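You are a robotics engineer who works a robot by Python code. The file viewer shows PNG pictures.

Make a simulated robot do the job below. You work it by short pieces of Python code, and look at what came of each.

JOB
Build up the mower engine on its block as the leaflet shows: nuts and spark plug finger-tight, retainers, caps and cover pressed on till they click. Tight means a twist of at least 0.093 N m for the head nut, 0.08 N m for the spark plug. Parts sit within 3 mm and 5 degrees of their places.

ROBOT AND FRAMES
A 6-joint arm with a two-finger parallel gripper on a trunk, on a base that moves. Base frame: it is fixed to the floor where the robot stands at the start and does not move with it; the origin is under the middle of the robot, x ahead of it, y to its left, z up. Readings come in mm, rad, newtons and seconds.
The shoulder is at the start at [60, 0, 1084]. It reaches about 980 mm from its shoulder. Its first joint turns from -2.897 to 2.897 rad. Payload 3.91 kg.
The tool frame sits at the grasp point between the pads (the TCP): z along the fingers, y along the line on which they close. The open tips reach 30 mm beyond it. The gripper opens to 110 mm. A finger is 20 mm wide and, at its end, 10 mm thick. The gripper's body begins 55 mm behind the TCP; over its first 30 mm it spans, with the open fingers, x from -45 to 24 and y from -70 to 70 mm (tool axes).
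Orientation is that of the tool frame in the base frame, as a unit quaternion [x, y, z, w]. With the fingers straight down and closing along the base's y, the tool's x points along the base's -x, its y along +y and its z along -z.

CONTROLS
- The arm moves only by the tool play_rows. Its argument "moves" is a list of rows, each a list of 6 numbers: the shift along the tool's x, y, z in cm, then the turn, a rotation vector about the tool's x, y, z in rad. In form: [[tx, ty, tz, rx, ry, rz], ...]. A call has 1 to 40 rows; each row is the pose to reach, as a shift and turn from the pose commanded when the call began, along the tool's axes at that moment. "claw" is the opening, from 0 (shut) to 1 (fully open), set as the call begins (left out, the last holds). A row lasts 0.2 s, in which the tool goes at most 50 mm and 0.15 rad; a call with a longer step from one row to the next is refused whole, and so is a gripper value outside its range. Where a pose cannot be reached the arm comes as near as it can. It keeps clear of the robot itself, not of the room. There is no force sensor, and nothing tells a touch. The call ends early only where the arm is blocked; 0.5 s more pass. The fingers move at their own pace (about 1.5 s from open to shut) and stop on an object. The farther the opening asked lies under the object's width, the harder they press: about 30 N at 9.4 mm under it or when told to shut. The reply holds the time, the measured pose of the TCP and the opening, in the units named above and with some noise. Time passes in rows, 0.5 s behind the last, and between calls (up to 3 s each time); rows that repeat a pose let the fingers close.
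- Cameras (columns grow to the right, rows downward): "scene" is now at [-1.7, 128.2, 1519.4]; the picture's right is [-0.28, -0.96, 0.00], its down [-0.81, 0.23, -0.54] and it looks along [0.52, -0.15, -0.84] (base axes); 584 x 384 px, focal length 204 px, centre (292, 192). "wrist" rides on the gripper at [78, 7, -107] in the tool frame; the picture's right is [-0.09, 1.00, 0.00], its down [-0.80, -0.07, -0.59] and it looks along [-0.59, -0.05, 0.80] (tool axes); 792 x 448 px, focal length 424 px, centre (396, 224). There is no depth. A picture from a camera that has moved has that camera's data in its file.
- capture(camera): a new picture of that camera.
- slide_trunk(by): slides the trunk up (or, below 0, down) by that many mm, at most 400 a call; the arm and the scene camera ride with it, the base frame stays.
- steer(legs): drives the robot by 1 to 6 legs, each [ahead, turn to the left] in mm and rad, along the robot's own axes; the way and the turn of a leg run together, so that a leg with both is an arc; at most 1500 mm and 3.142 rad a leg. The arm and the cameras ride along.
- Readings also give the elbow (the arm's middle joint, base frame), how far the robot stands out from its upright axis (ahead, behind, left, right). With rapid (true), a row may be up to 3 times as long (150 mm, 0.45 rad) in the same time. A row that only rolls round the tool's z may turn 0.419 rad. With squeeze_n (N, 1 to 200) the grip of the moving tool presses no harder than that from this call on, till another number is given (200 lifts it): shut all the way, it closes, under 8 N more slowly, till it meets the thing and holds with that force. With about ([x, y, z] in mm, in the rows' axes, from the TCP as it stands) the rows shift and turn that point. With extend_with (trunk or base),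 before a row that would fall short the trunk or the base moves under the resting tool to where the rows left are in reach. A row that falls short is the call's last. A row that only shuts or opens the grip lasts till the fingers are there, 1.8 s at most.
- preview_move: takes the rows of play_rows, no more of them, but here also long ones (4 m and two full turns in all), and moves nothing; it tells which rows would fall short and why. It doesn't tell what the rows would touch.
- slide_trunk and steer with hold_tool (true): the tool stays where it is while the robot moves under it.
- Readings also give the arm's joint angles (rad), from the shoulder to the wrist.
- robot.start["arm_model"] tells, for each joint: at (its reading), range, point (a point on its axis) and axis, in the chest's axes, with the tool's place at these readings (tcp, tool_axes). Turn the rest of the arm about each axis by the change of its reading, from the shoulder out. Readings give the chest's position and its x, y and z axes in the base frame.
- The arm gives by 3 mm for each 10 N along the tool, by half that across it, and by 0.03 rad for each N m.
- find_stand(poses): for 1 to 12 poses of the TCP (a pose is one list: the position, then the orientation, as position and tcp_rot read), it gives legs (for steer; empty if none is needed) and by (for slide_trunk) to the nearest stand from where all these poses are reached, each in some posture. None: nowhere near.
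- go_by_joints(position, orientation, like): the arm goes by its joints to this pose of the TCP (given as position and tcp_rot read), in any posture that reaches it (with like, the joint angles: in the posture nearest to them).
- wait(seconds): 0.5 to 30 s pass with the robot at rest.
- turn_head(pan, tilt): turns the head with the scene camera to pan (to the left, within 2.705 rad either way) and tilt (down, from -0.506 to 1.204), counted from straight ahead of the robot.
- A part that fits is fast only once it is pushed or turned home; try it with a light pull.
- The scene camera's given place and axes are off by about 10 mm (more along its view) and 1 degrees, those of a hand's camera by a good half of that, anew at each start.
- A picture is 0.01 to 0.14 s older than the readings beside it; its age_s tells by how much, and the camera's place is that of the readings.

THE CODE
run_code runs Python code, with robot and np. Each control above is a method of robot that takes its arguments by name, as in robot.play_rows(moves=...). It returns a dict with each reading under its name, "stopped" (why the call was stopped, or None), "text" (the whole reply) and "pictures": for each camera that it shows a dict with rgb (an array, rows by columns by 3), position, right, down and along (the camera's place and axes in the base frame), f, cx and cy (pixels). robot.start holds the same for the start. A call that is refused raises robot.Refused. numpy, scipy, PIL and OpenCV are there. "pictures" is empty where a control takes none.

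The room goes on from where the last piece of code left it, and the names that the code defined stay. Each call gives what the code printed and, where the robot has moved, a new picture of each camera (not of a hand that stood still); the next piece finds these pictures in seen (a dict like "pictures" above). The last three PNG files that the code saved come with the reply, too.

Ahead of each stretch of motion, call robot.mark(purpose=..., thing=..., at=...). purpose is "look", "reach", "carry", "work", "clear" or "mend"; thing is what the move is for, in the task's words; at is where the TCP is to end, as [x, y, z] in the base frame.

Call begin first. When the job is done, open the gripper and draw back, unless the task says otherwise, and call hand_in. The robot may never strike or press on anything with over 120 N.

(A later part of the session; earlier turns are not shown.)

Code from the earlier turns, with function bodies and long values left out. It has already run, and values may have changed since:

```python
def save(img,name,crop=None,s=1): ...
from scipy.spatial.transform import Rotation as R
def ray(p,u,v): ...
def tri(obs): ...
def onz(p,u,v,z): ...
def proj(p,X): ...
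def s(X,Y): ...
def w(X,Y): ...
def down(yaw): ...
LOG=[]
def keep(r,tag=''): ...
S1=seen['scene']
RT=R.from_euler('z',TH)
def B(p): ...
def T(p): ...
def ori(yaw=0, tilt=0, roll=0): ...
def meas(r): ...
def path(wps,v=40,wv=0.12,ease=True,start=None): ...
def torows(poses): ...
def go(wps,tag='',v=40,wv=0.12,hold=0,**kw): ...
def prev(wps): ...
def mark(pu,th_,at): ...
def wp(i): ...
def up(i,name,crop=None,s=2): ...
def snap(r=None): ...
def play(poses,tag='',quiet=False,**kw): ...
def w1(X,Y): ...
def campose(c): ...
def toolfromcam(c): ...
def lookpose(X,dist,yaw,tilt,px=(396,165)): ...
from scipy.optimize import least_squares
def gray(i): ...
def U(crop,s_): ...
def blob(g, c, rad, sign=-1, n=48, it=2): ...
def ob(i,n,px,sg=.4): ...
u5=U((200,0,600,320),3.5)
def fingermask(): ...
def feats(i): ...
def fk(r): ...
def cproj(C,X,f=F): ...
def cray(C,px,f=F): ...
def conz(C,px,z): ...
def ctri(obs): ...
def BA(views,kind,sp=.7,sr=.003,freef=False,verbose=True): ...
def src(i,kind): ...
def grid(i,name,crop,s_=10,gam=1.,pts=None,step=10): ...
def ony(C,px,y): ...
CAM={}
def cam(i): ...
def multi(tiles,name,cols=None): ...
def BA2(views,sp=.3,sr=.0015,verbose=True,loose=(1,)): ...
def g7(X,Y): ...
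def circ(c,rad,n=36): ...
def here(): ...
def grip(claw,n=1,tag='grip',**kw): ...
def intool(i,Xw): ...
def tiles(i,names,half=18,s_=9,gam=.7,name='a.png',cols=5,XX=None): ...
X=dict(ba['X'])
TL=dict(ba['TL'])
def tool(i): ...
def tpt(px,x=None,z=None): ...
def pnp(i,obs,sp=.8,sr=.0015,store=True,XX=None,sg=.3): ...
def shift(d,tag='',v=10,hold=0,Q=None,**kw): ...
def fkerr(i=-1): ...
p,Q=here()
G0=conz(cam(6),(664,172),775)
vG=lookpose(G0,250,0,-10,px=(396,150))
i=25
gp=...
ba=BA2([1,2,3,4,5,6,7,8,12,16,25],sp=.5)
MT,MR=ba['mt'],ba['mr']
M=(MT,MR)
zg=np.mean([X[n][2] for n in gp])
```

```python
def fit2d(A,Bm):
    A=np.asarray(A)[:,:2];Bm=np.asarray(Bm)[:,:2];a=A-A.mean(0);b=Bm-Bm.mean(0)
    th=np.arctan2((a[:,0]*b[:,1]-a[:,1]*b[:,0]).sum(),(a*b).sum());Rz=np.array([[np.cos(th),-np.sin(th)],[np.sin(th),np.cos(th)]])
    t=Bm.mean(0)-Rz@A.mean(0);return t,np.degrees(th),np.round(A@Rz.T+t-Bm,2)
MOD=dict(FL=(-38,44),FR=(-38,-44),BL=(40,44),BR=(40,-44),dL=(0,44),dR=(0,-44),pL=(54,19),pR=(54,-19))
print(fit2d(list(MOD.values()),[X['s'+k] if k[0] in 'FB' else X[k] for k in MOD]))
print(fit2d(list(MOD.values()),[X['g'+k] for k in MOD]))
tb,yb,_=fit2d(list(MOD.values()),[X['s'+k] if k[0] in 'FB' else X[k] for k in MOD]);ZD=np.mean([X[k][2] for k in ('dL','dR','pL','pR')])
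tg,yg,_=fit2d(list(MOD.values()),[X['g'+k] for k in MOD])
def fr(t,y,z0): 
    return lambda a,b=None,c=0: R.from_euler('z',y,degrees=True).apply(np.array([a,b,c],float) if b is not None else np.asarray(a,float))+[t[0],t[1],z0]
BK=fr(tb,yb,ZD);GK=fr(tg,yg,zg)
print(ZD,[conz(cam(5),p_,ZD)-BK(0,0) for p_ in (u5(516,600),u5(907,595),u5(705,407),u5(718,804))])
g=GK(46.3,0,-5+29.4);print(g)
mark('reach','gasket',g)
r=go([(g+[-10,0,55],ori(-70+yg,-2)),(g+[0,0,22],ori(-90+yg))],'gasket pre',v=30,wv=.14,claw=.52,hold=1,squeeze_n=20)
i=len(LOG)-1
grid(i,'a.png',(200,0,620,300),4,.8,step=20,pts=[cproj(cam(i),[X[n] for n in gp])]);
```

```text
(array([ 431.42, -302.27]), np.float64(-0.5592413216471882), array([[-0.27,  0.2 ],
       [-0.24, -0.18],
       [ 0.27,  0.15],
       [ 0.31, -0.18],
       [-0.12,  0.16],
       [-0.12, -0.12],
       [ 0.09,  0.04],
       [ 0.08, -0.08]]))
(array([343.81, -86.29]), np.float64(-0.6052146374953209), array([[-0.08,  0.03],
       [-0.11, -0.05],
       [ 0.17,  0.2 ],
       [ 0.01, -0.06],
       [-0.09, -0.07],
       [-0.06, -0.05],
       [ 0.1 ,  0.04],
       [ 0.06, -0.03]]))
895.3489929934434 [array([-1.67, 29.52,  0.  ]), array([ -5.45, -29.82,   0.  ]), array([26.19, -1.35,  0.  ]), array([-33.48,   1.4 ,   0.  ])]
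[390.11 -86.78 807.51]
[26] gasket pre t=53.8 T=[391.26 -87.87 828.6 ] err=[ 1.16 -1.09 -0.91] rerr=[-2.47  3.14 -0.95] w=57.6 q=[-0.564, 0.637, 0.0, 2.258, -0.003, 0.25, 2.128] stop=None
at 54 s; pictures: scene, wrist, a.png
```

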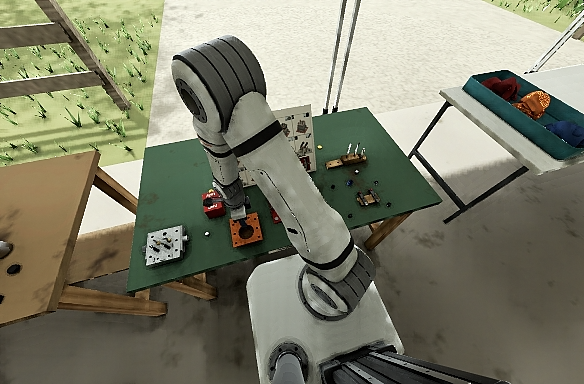

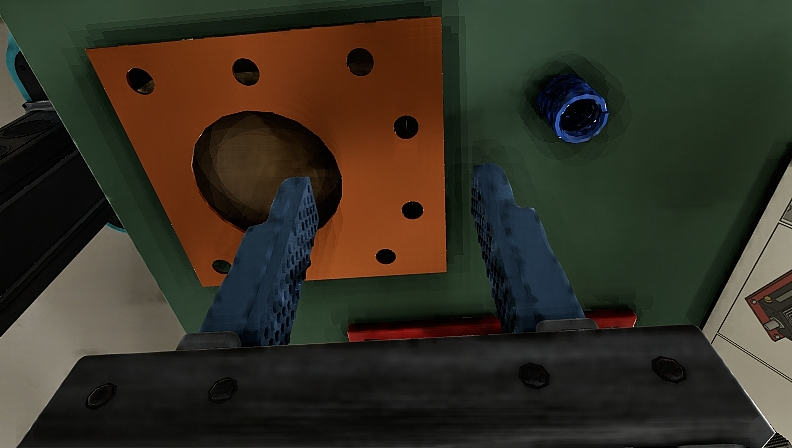

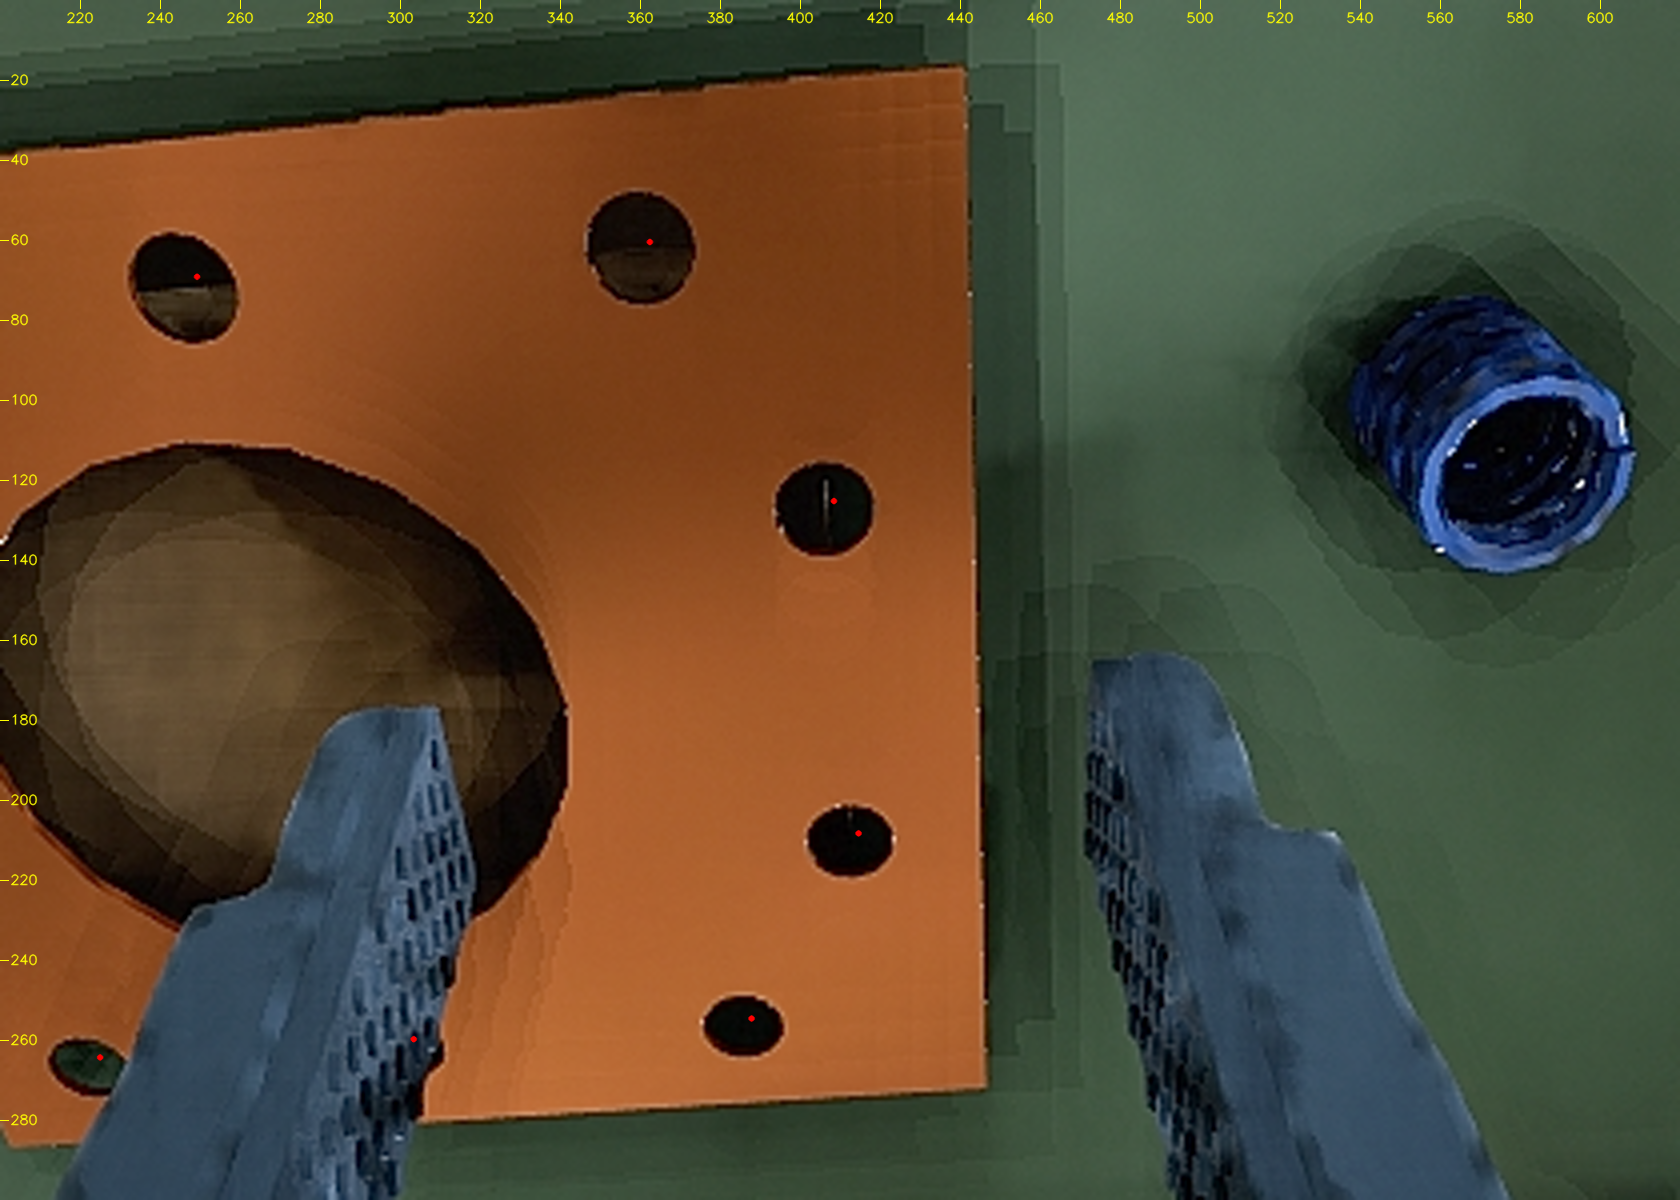

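```python
def holes(i,XX,names,rad_mm,sign=-1,off=(0,0)):
    out=[];C=cam(i);g_=gray(i)
    for n in names:
        c=cproj(C,XX[n]);e=cproj(C,circ(XX[n],rad_mm));rp=np.linalg.norm(e-c,axis=1).mean()
        b,ax=blob(g_,c+off,rp,sign,it=3);out.append((XX[n],b))
    return out
GM={k:GK(*v) for k,v in MOD.items()}
p,Q=pnp(26,holes(26,GM,['FL','dL','BL','pL','pR','BR'],4.7,off=(-2,1.5)))
def yawof(Q): 
    x=Q.apply([-1,0,0]);return np.degrees(np.arctan2(x[1],x[0]))
print(yawof(Q))
pc,Qc=here();off=p-pc
r=go([(g-off+[0,0,10],Qc),(g-off,Qc)],'gasket down',v=11)
r=grip(0);i=len(LOG)-1
print(fkerr())
p,Q=pnp(i,holes(i,GM,['FL','dL','BL','pL','pR','BR'],4.7),store=False)
```

```text
pnp[26] p=[391.08 -86.26 828.76] d=[ 0.97  0.52 -0.75 -0.13 -0.34  0.15] res=[ 0.1 -0.   0.   0.  -0.1 -0.  -0.  -0.1  0.   0.   0.   0. ]
-90.76460938604424
[27] gasket down t=54.6 T=[390.17 -87.72 807.  ] err=[ 1.04 -0.42 -1.25] rerr=[-4.05  1.91 -0.95] w=57.6 q=[-0.564, 0.693, 0.0, 2.253, -0.005, 0.201, 2.128] stop=None
[28] grip t=55.8 T=[389.67 -87.19 808.1 ] err=[ 0.54  0.11 -0.15] rerr=[-4.05  1.91 -0.95] w=41.1 q=[-0.565, 0.693, 0.0, 2.251, -0.005, 0.202, 2.129] stop=None
(array([-0.21,  0.59, -0.91]), array([-3.08,  3.18, -0.94]))
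pnp[28] p=[391.01 -86.23 807.48] d=[ 1.88  1.07 -0.78 -0.15 -0.44  0.88] res=[ 0.2  0.1 -0.1 -0.2 -0.1 -0.   0.1 -0.   0.   0.1  0.1 -0. ]
at 56 s; pictures: scene, wrist
```

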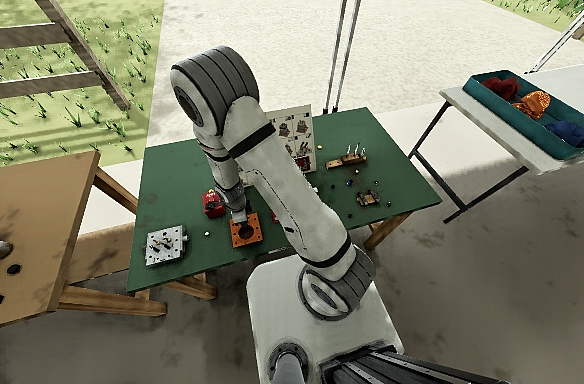

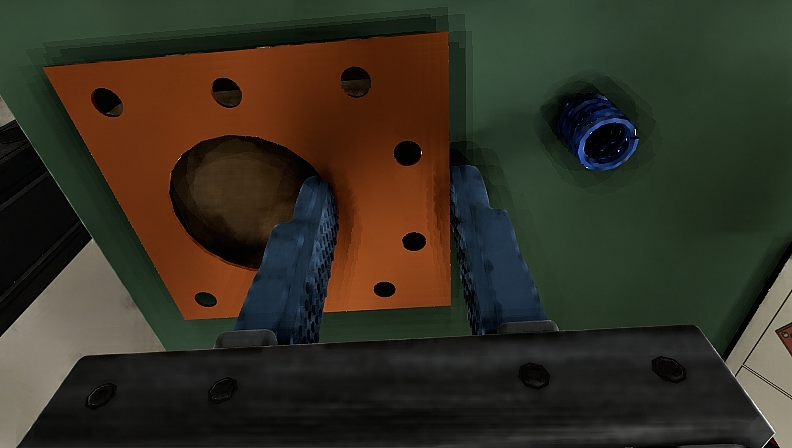

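```python
def objpose(i,pts,obs,guess):
    # pose (t,R) of an object in the tool frame from image points
    t0,R0=guess
    def f(x): return np.r_[(cproj(M,(R.from_rotvec(x[3:]/1000)*R0).apply(pts)+t0+x[:3])-obs).ravel()/.2,x[:3]/10,x[3:]/50]
    o=least_squares(f,np.zeros(6),loss='soft_l1',f_scale=2);x=o.x
    print('obj',i,'d',x,'res',np.round(f(x)[:-6]*.2,1));return t0+x[:3],R.from_rotvec(x[3:]/1000)*R0
def heldholes(i,pose,pts,rad,sign=None):
    g_=gray(i);out=[]
    for P_ in pts:
        c=cproj(M,pose[1].apply(P_)+pose[0]);e=cproj(M,pose[1].apply(circ(P_,rad))+pose[0]);rp=np.linalg.norm(e-c,axis=1).mean()
        out.append(blob(g_ if sign else -redness(i),c,rp,sign or 1,it=3)[0])
    return np.array(out)
def redness(i):
    im=wp(i)['rgb'].astype(float);return im[...,0]-im[...,2]
GP=np.array([(*MOD[k],0) for k in ['FL','dL','BL','pL','pR','BR','FR']],float)
gh=(Q.inv().apply(GK(0,0)-p),Q.inv()*R.from_euler('z',yg,degrees=True))
gh=objpose(28,GP,heldholes(28,gh,GP,4.7,-1),gh);print(gh[0])
tgt=BK(47.2,.6,0)
mark('carry','gasket',tgt+[0,0,28])
pc,Qc=here()
r=go([(pc+[0,0,20],Qc)],'lift',v=12);i=len(LOG)-1
gh1=objpose(i,GP,heldholes(i,gh,GP,4.7),gh)
```

```text
obj 28 d [-0.01 -0.01 -0.04  1.29 -0.02  0.5 ] res [ 0.1  0.1 -0.1 -0.1 -0.   0.   0.1  0.  -0.  -0.   0.  -0.  -0.1  0. ]
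[ -0.49 -47.14  24.46]
[29] lift t=56.6 T=[390.94 -88.82 828.4 ] err=[ 1.81 -1.52  0.15] rerr=[-2.81  0.33  1.86] w=41.1 q=[-0.564, 0.635, 0.0, 2.264, -0.007, 0.244, 2.128] stop=None
obj 29 d [ 0.03  0.01 -0.01  0.17 -0.63 -0.14] res [ 0.  -0.1 -0.  -0.2 -0.1  0.5  0.1 -0.1 -0.  -0.   0.1 -0.  -0.   0.1]
at 57 s; pictures: scene, wrist
```

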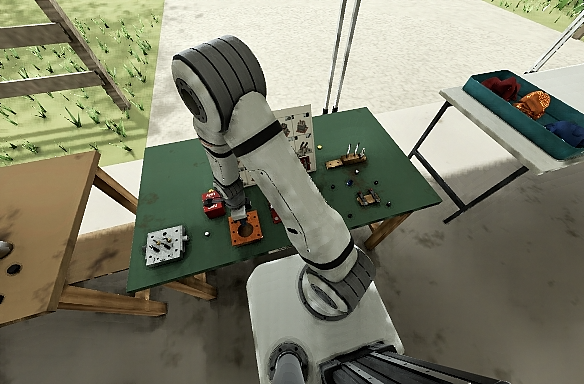

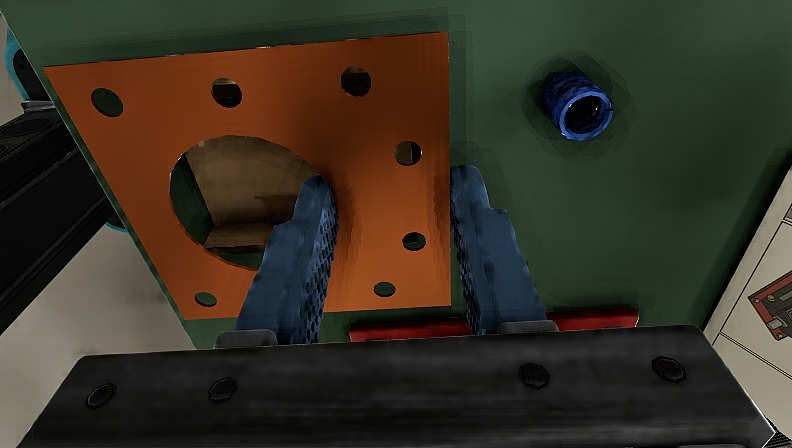

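```python
RB=R.from_euler('z',yb,degrees=True)
def place(hp,pos,Robj=None):
    # tool pose (table position, base orientation) that puts the held object at pos
    Qt=(Robj or RB)*hp[1].inv();return np.asarray(pos)-Qt.apply(hp[0]),RT*Qt
pp,Qp=place(gh1,BK(0,0,52));print(pp)
pc,Qc=here()
r=go([(pc+[5,-10,110],Qc),((430,-165,995),Qp),(pp+[0,25,22],Qp),(pp+[0,0,12],Qp),(pp,Qp)],'gasket over',v=38,hold=1);i=len(LOG)-1
gh2=objpose(i,GP,heldholes(i,gh1,GP,4.7),gh1)
grid(i,'a.png',(20,0,500,340),4,.7,step=20,pts=[cproj(cam(i),[X[n] for n in ('sFL','sFR','sBL','sBR','dL','dR','pL','pR','cBL','cBR')])]);
```

```text
[ 478.57 -302.19  971.74]
[30] gasket over t=59.4 T=[ 478.9  -303.51  971.9 ] err=[ 0.33 -1.31  0.16] rerr=[-0.21 -0.93  0.76] w=41.1 q=[0.007, 0.347, 0.0, 2.14, -0.005, 0.656, 1.555] stop=None
obj 30 d [-0.02 -0.04  0.08 -0.01 -1.58 -0.19] res [ 0.1 -0.2 -0.2  0.  -0.   0.3  0.1 -0.1  0.  -0.1  0.  -0.  -0.   0.1]
at 59 s; pictures: scene, wrist, a.png
```

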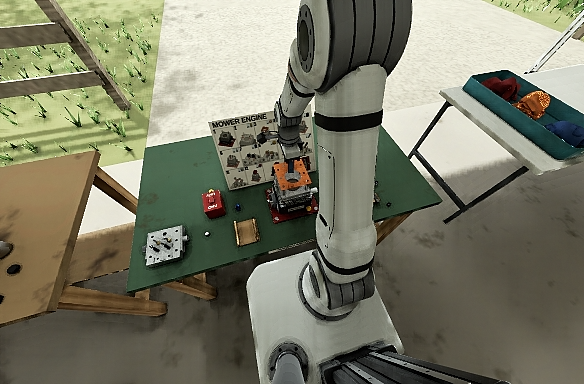

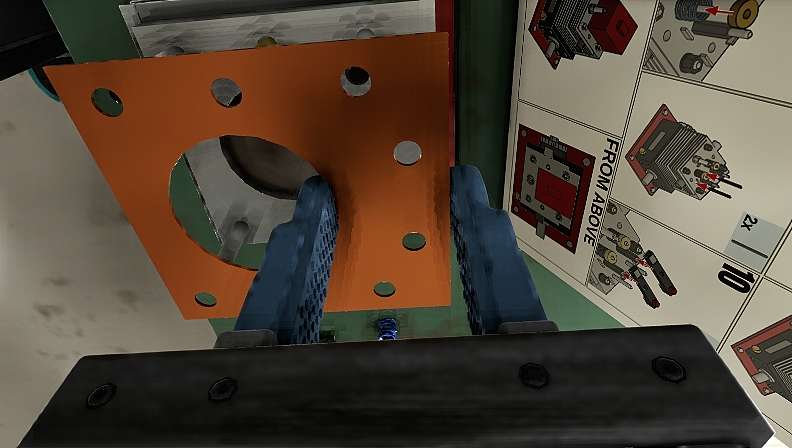

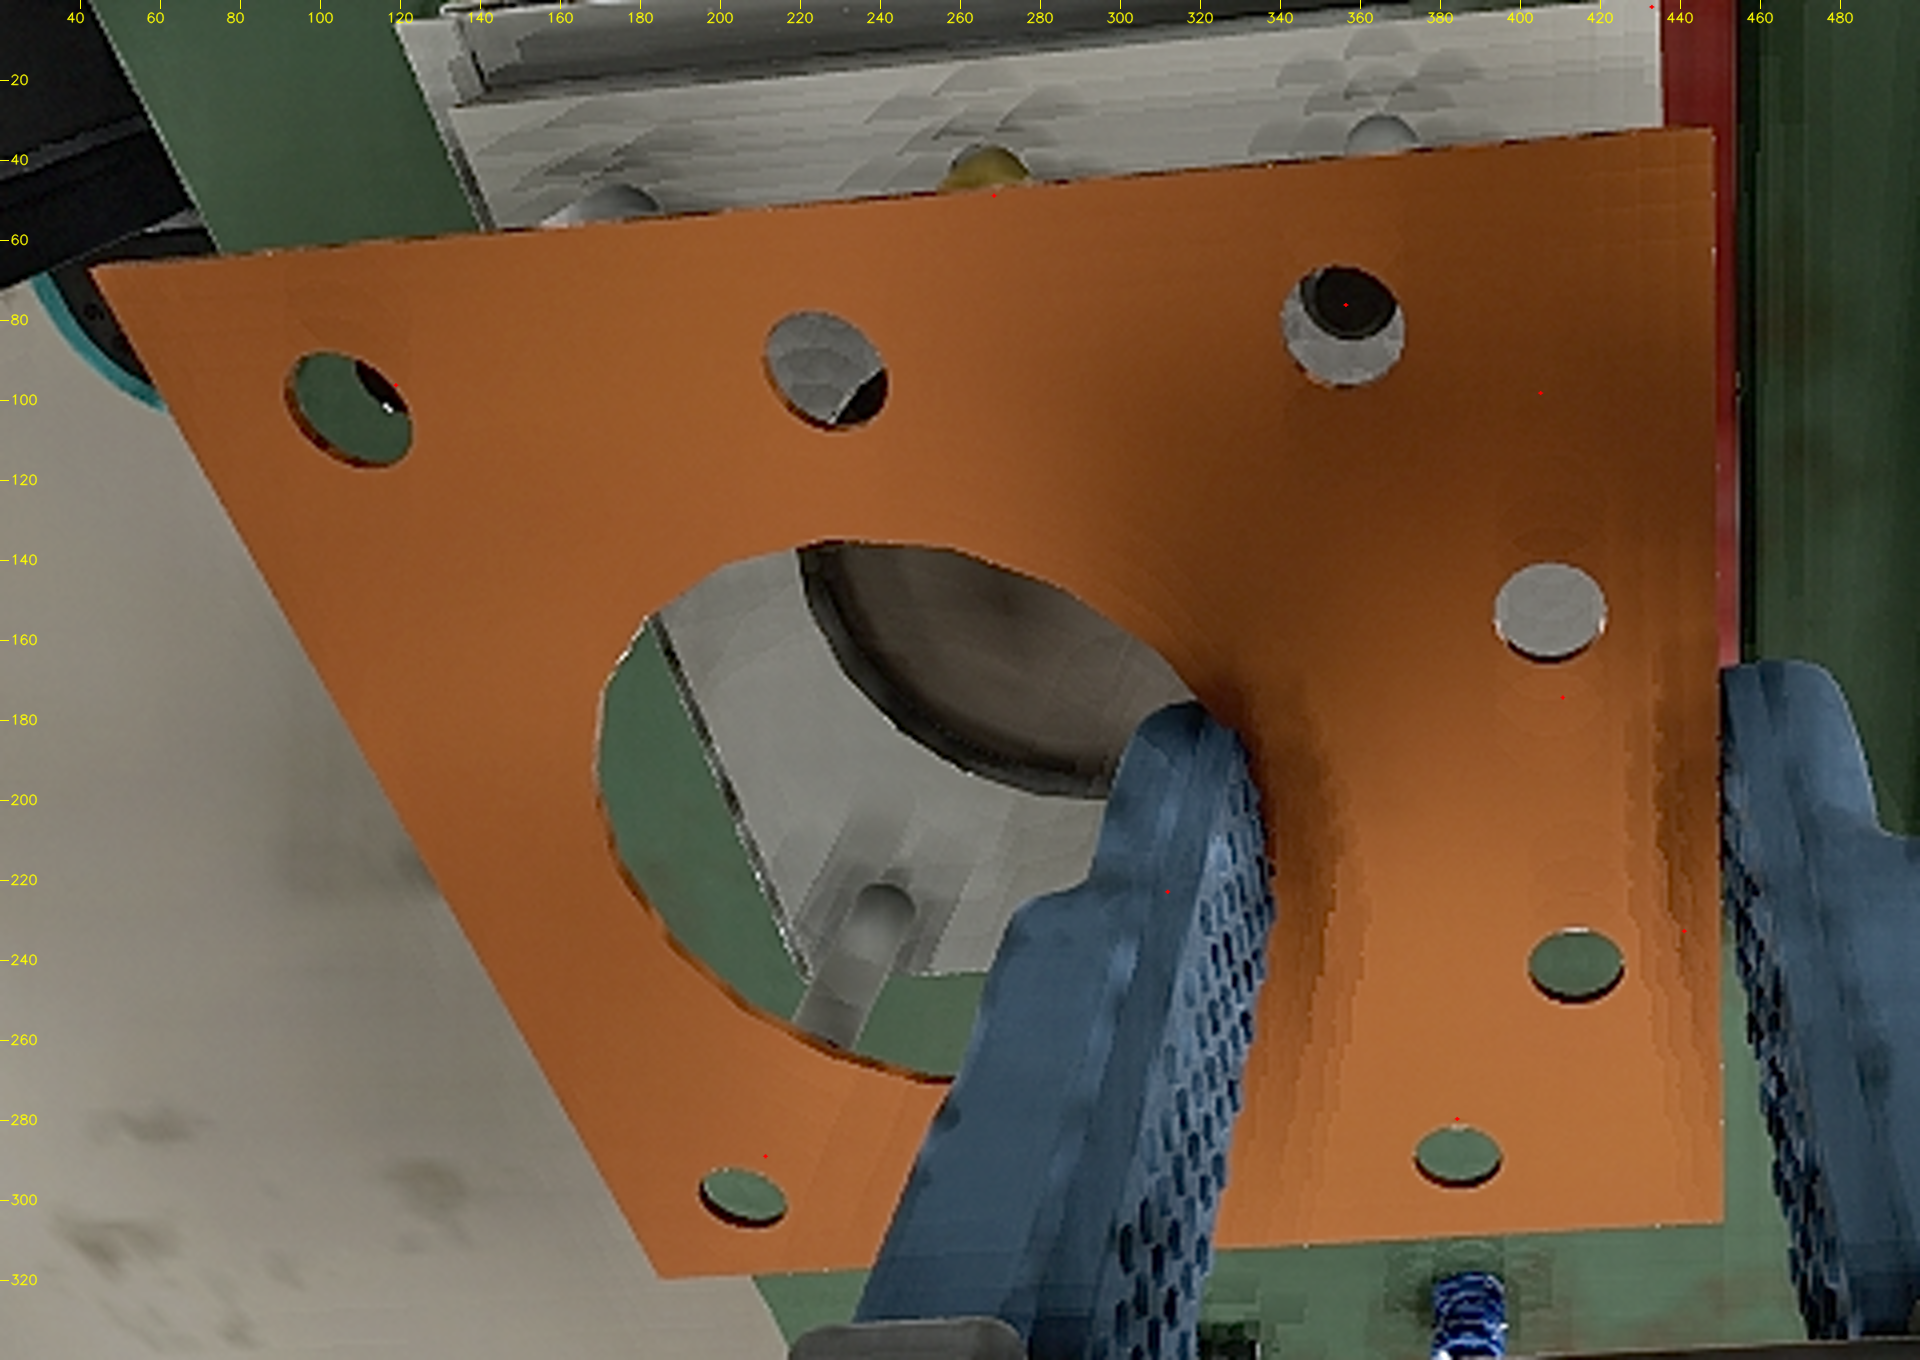

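```python
pc,Qc=here()
r=go([(pc+[.1,0,-14],Qc)],'gasket on',v=5);i=len(LOG)-1;print(fkerr())
gh3=objpose(i,GP,heldholes(i,gh1,GP,4.7),gh1)
grid(i,'a.png',(60,40,470,340),4.5,.7,step=20,pts=[cproj(cam(i),[X[n] for n in ('sFL','sFR','sBL','sBR','dL','dR','pL','pR','cBL','cBR')])]);
```

```text
[31] gasket on t=60.8 T=[ 479.26 -303.28  957.4 ] err=[ 0.59 -1.09 -0.34] rerr=[-0.21 -0.93  0.76] w=41.1 q=[0.005, 0.375, 0.0, 2.149, -0.005, 0.62, 1.557] stop=None
(array([-0.77,  0.13, -0.09]), array([-0.24,  1.32, -0.9 ]))
obj 31 d [-0.02  0.01 -1.41 25.35 -1.26  0.52] res [ 0.7 -0.2 -1.5  1.4 -0.  -0.4  0.2  0.2  0.1  0.1  0.1 -3.1 -0.7  0.1]
at 61 s; pictures: scene, wrist, a.png
```

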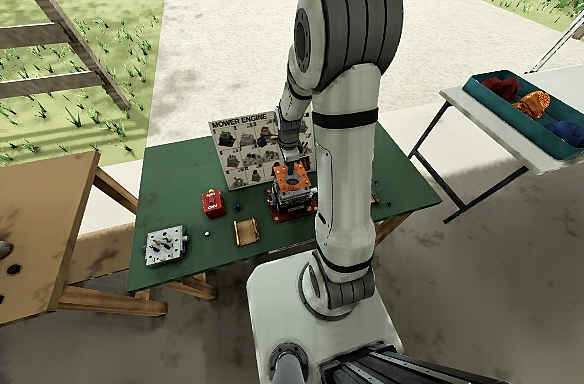

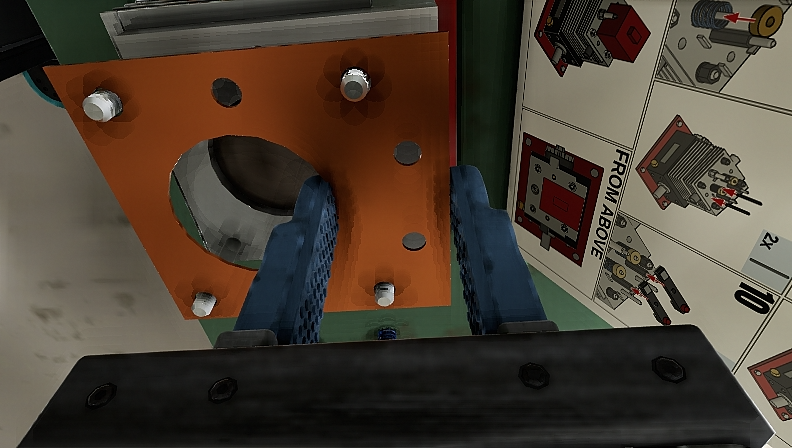

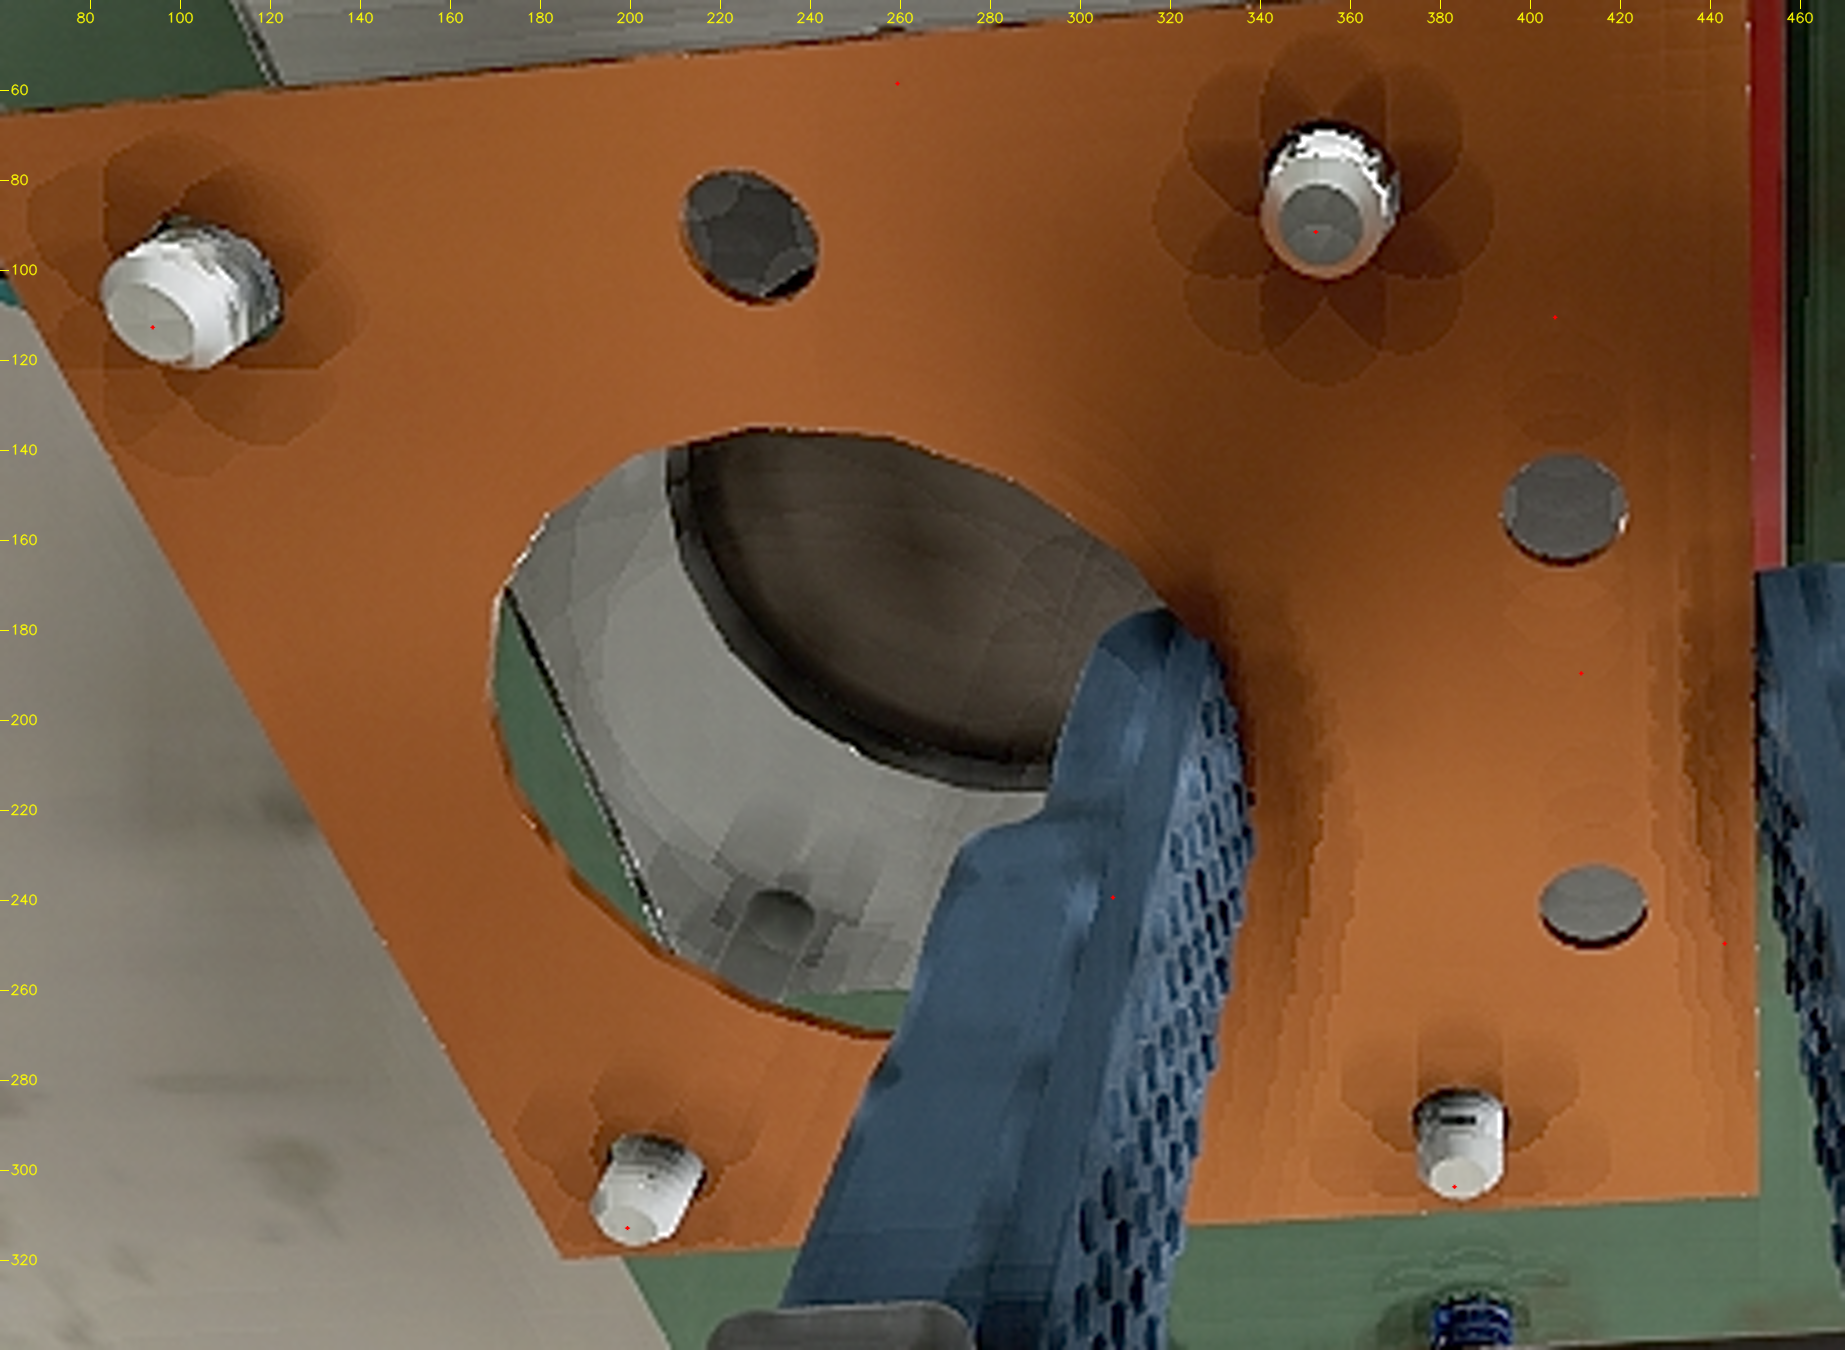

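```python
SM={k:BK(*MOD[k],46) for k in ('FL','FR','BL','BR')}
p,Q=pnp(31,[(SM['FL'],(95,112)),(SM['BL'],(353.5,89.7)),(SM['FR'],(200.6,312)),(SM['BR'],(384,301.7))],sg=.5)
want,_=place(gh1,BK(0,0,2.3));d=want-p;print(d)
pc,Qc=here()
r=go([(pc+[d[0],d[1],-15],Qc),(pc+d,Qc)],'gasket down',v=7,hold=1);i=len(LOG)-1;print(fkerr())
grid(i,'a.png',(20,10,470,340),4,.7,step=20,pts=[cproj(cam(i),[X[n] for n in ('sFL','sFR','sBL','sBR','dL','dR','pL','pR','cBL','cBR')])]);
```

```text
pnp[31] p=[ 478.64 -302.07  958.91] d=[-0.04  0.13  1.17  0.23  0.09 -1.  ] res=[-0.2 -0.3  0.1  0.5 -0.3 -0.1  0.4 -0.1]
[ -0.06  -0.13 -36.87]
[32] gasket down t=62.4 T=[ 479.82 -303.52  925.2 ] err=[ 1.21 -1.2   4.33] rerr=[ 0.45  4.68 -2.06] w=41.1 q=[0.007, 0.449, 0.0, 2.155, -0.003, 0.543, 1.553] stop=None
(array([ 1.18, -0.4 ,  4.12]), array([ 1.2 ,  3.78, -0.39]))
at 62 s; pictures: scene, wrist, a.png
```

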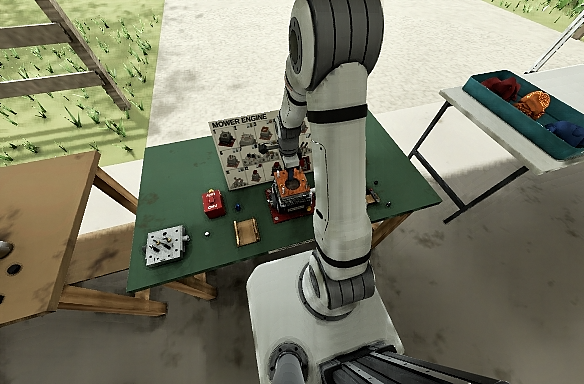

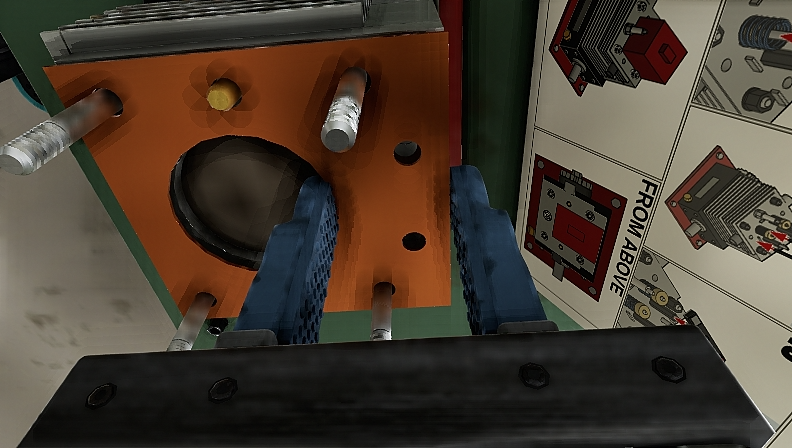

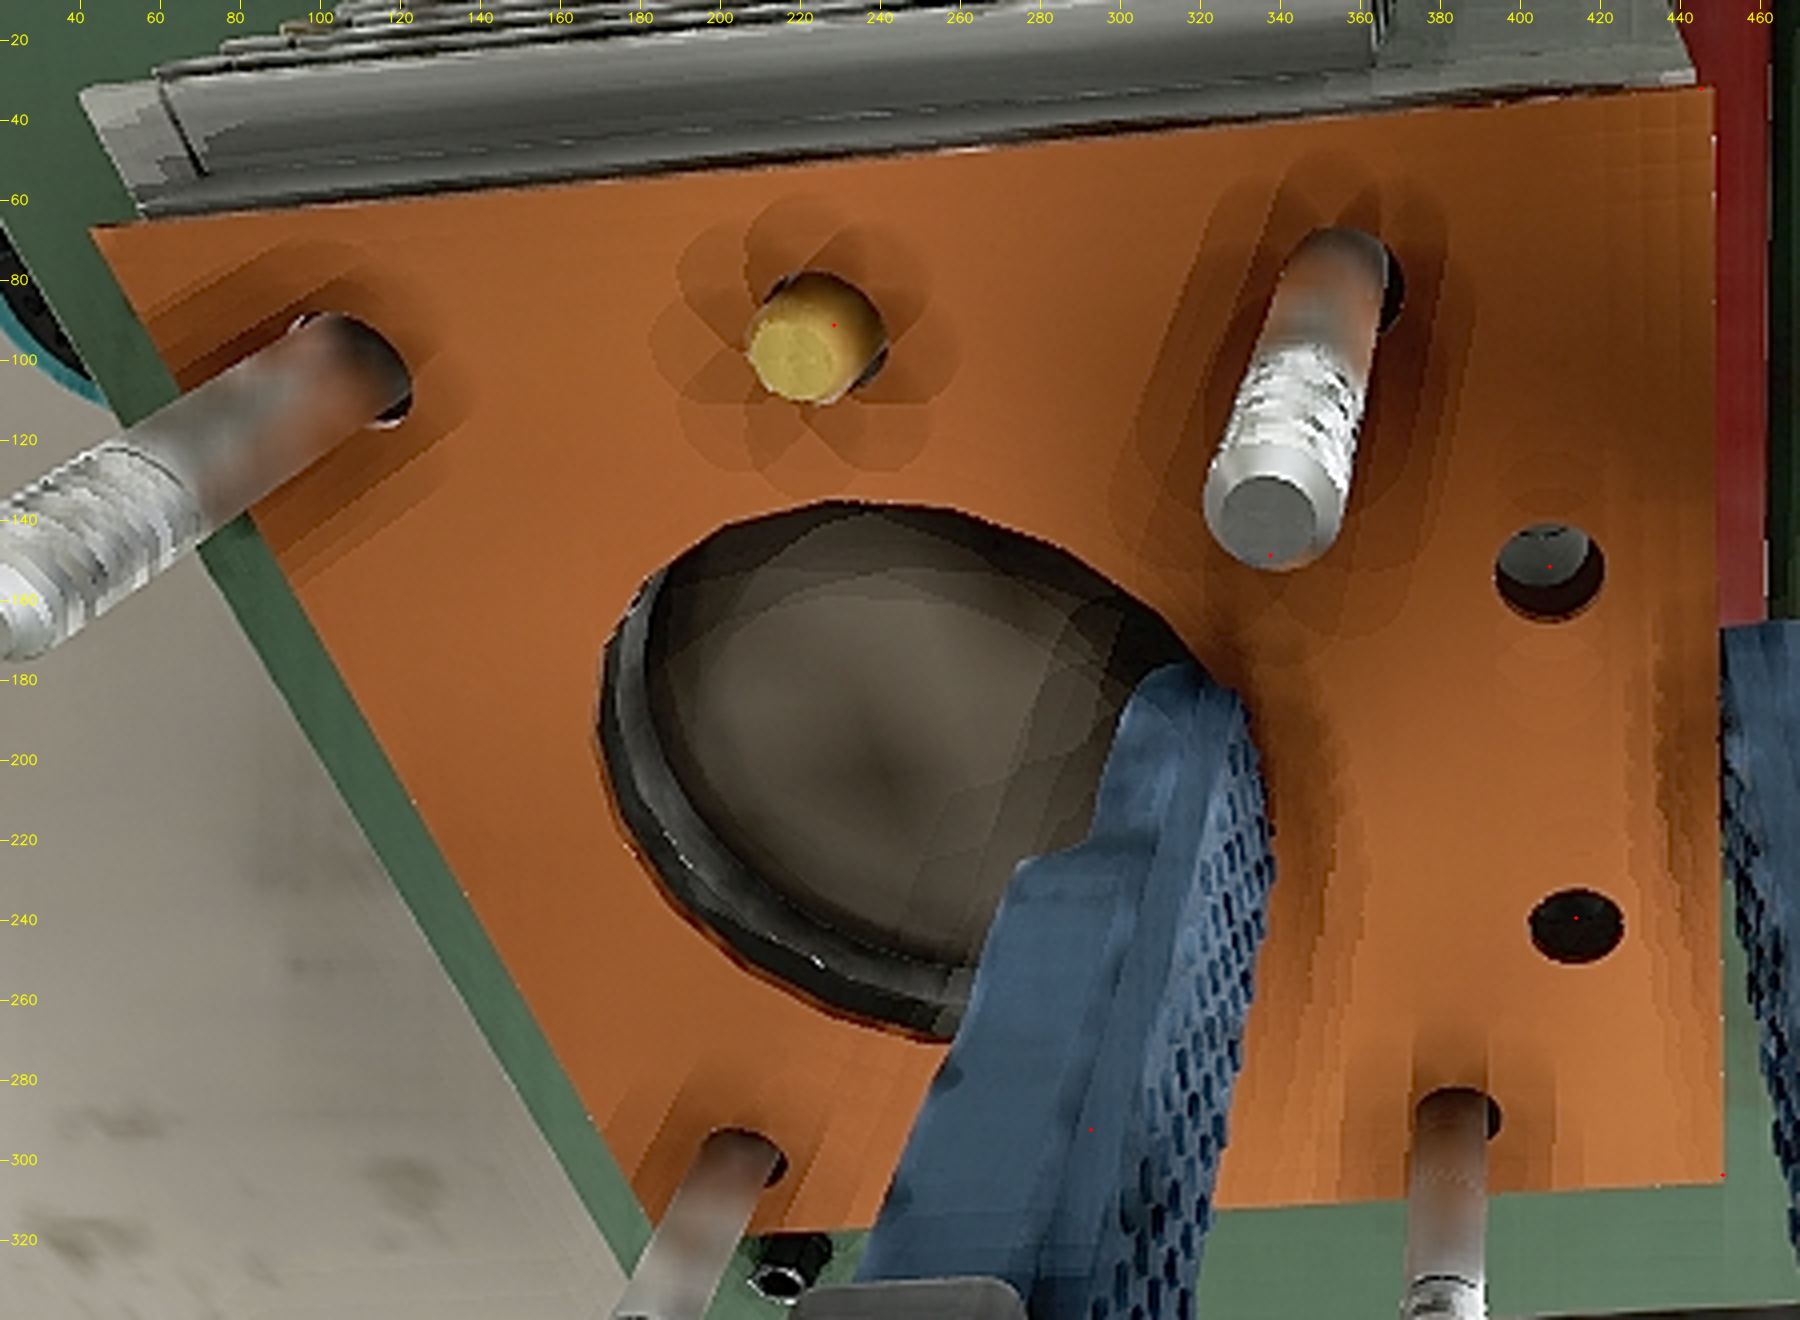

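```python
pc,Qc=here()
mark('clear','gasket',pc+[0,0,70])
r=go([(pc+[0,0,4],Qc)],'release',claw=.48,hold=3)
r=go([(pc+[0,0,75],Qc)],'up',v=30,hold=0);i=len(LOG)-1
GT={k:BK(*MOD[k],2) for k in MOD}
crn=[BK(a,b,2) for a,b in ((-52,56),(-52,-56),(68,56),(68,-56))]
grid(i,'a.png',(100,0,500,260),4.5,.7,step=20,pts=[cproj(cam(i),crn),cproj(cam(i),list(SM.values())),cproj(cam(i),circ(GT['pL'],4.7)),cproj(cam(i),circ(BK(0,44,12),3))]);
```

```text
[33] release t=63.3 T=[ 479.48 -303.23  925.1 ] err=[ 0.87 -0.91  0.23] rerr=[ 1.36  0.3  -0.49] w=53.0 q=[0.005, 0.445, 0.0, 2.161, -0.003, 0.536, 1.555] stop=None
[34] up t=64.5 T=[ 479.96 -303.34  996.  ] err=[ 1.35 -1.02  0.13] rerr=[ 1.02 -2.51 -0.49] w=53.0 q=[0.007, 0.302, 0.0, 2.122, -0.002, 0.717, 1.552] stop=None
at 65 s; pictures: scene, wrist, a.png
```

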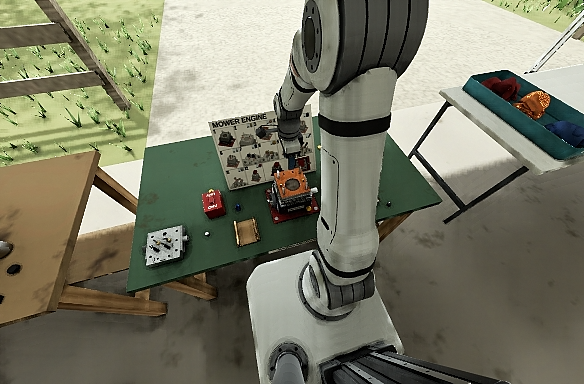

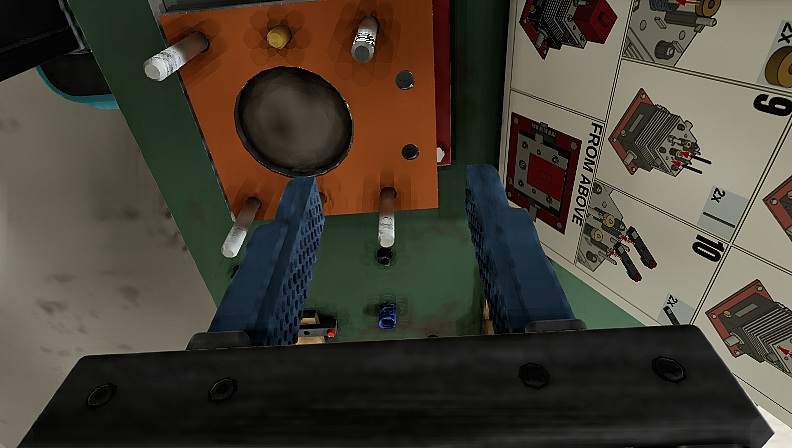

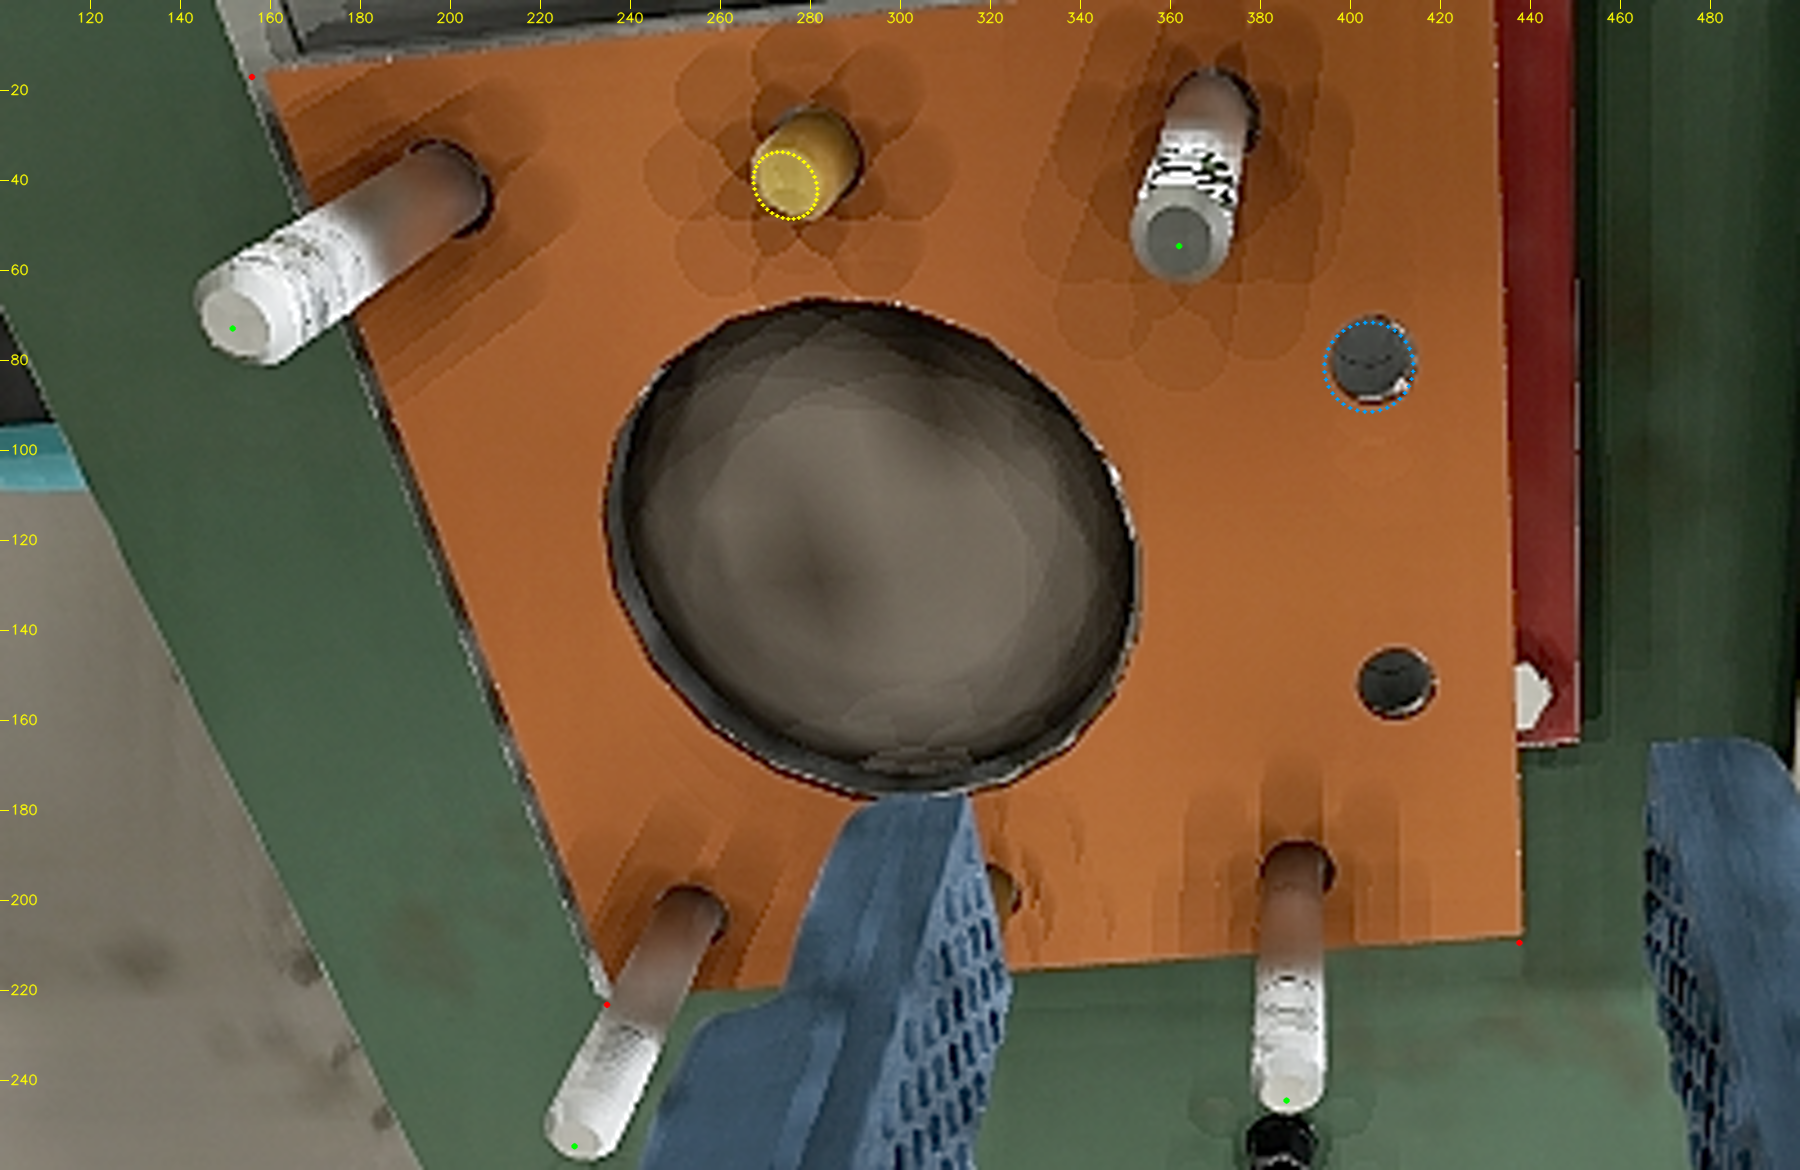

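```python
H0=T(onz(S1,130+175/5,95+750/5,790));print(H0,conz(cam(25),(755,205),775))
vH=lookpose([345,185,800],265,20,-5,px=(396,170));print(vH[0])
prev([vH])
mark('reach','cylinder head',vH[0])
r=go([((440,-120,1010),ori(-55)),((370,80,980),ori(-10,-3)),vH],'head look',v=48,wv=.145,claw=1,hold=1);i=len(LOG)-1
grid(i,'a.png',(200,0,600,340),4.5,.8,step=20);
```

```text
[362.19 206.7  790.  ] [383.51 132.87 775.  ]
[306.41 175.63 928.5 ]
every row is in reach
[35] head look t=67.9 T=[306.95 174.63 926.3 ] err=[ 0.54 -1.   -2.2 ] rerr=[-3.42  2.14 -1.37] w=109.4 q=[-1.072, 0.641, 0.0, 1.772, 0.08, 0.803, 0.641] stop=None
at 68 s; pictures: scene, wrist, a.png
```

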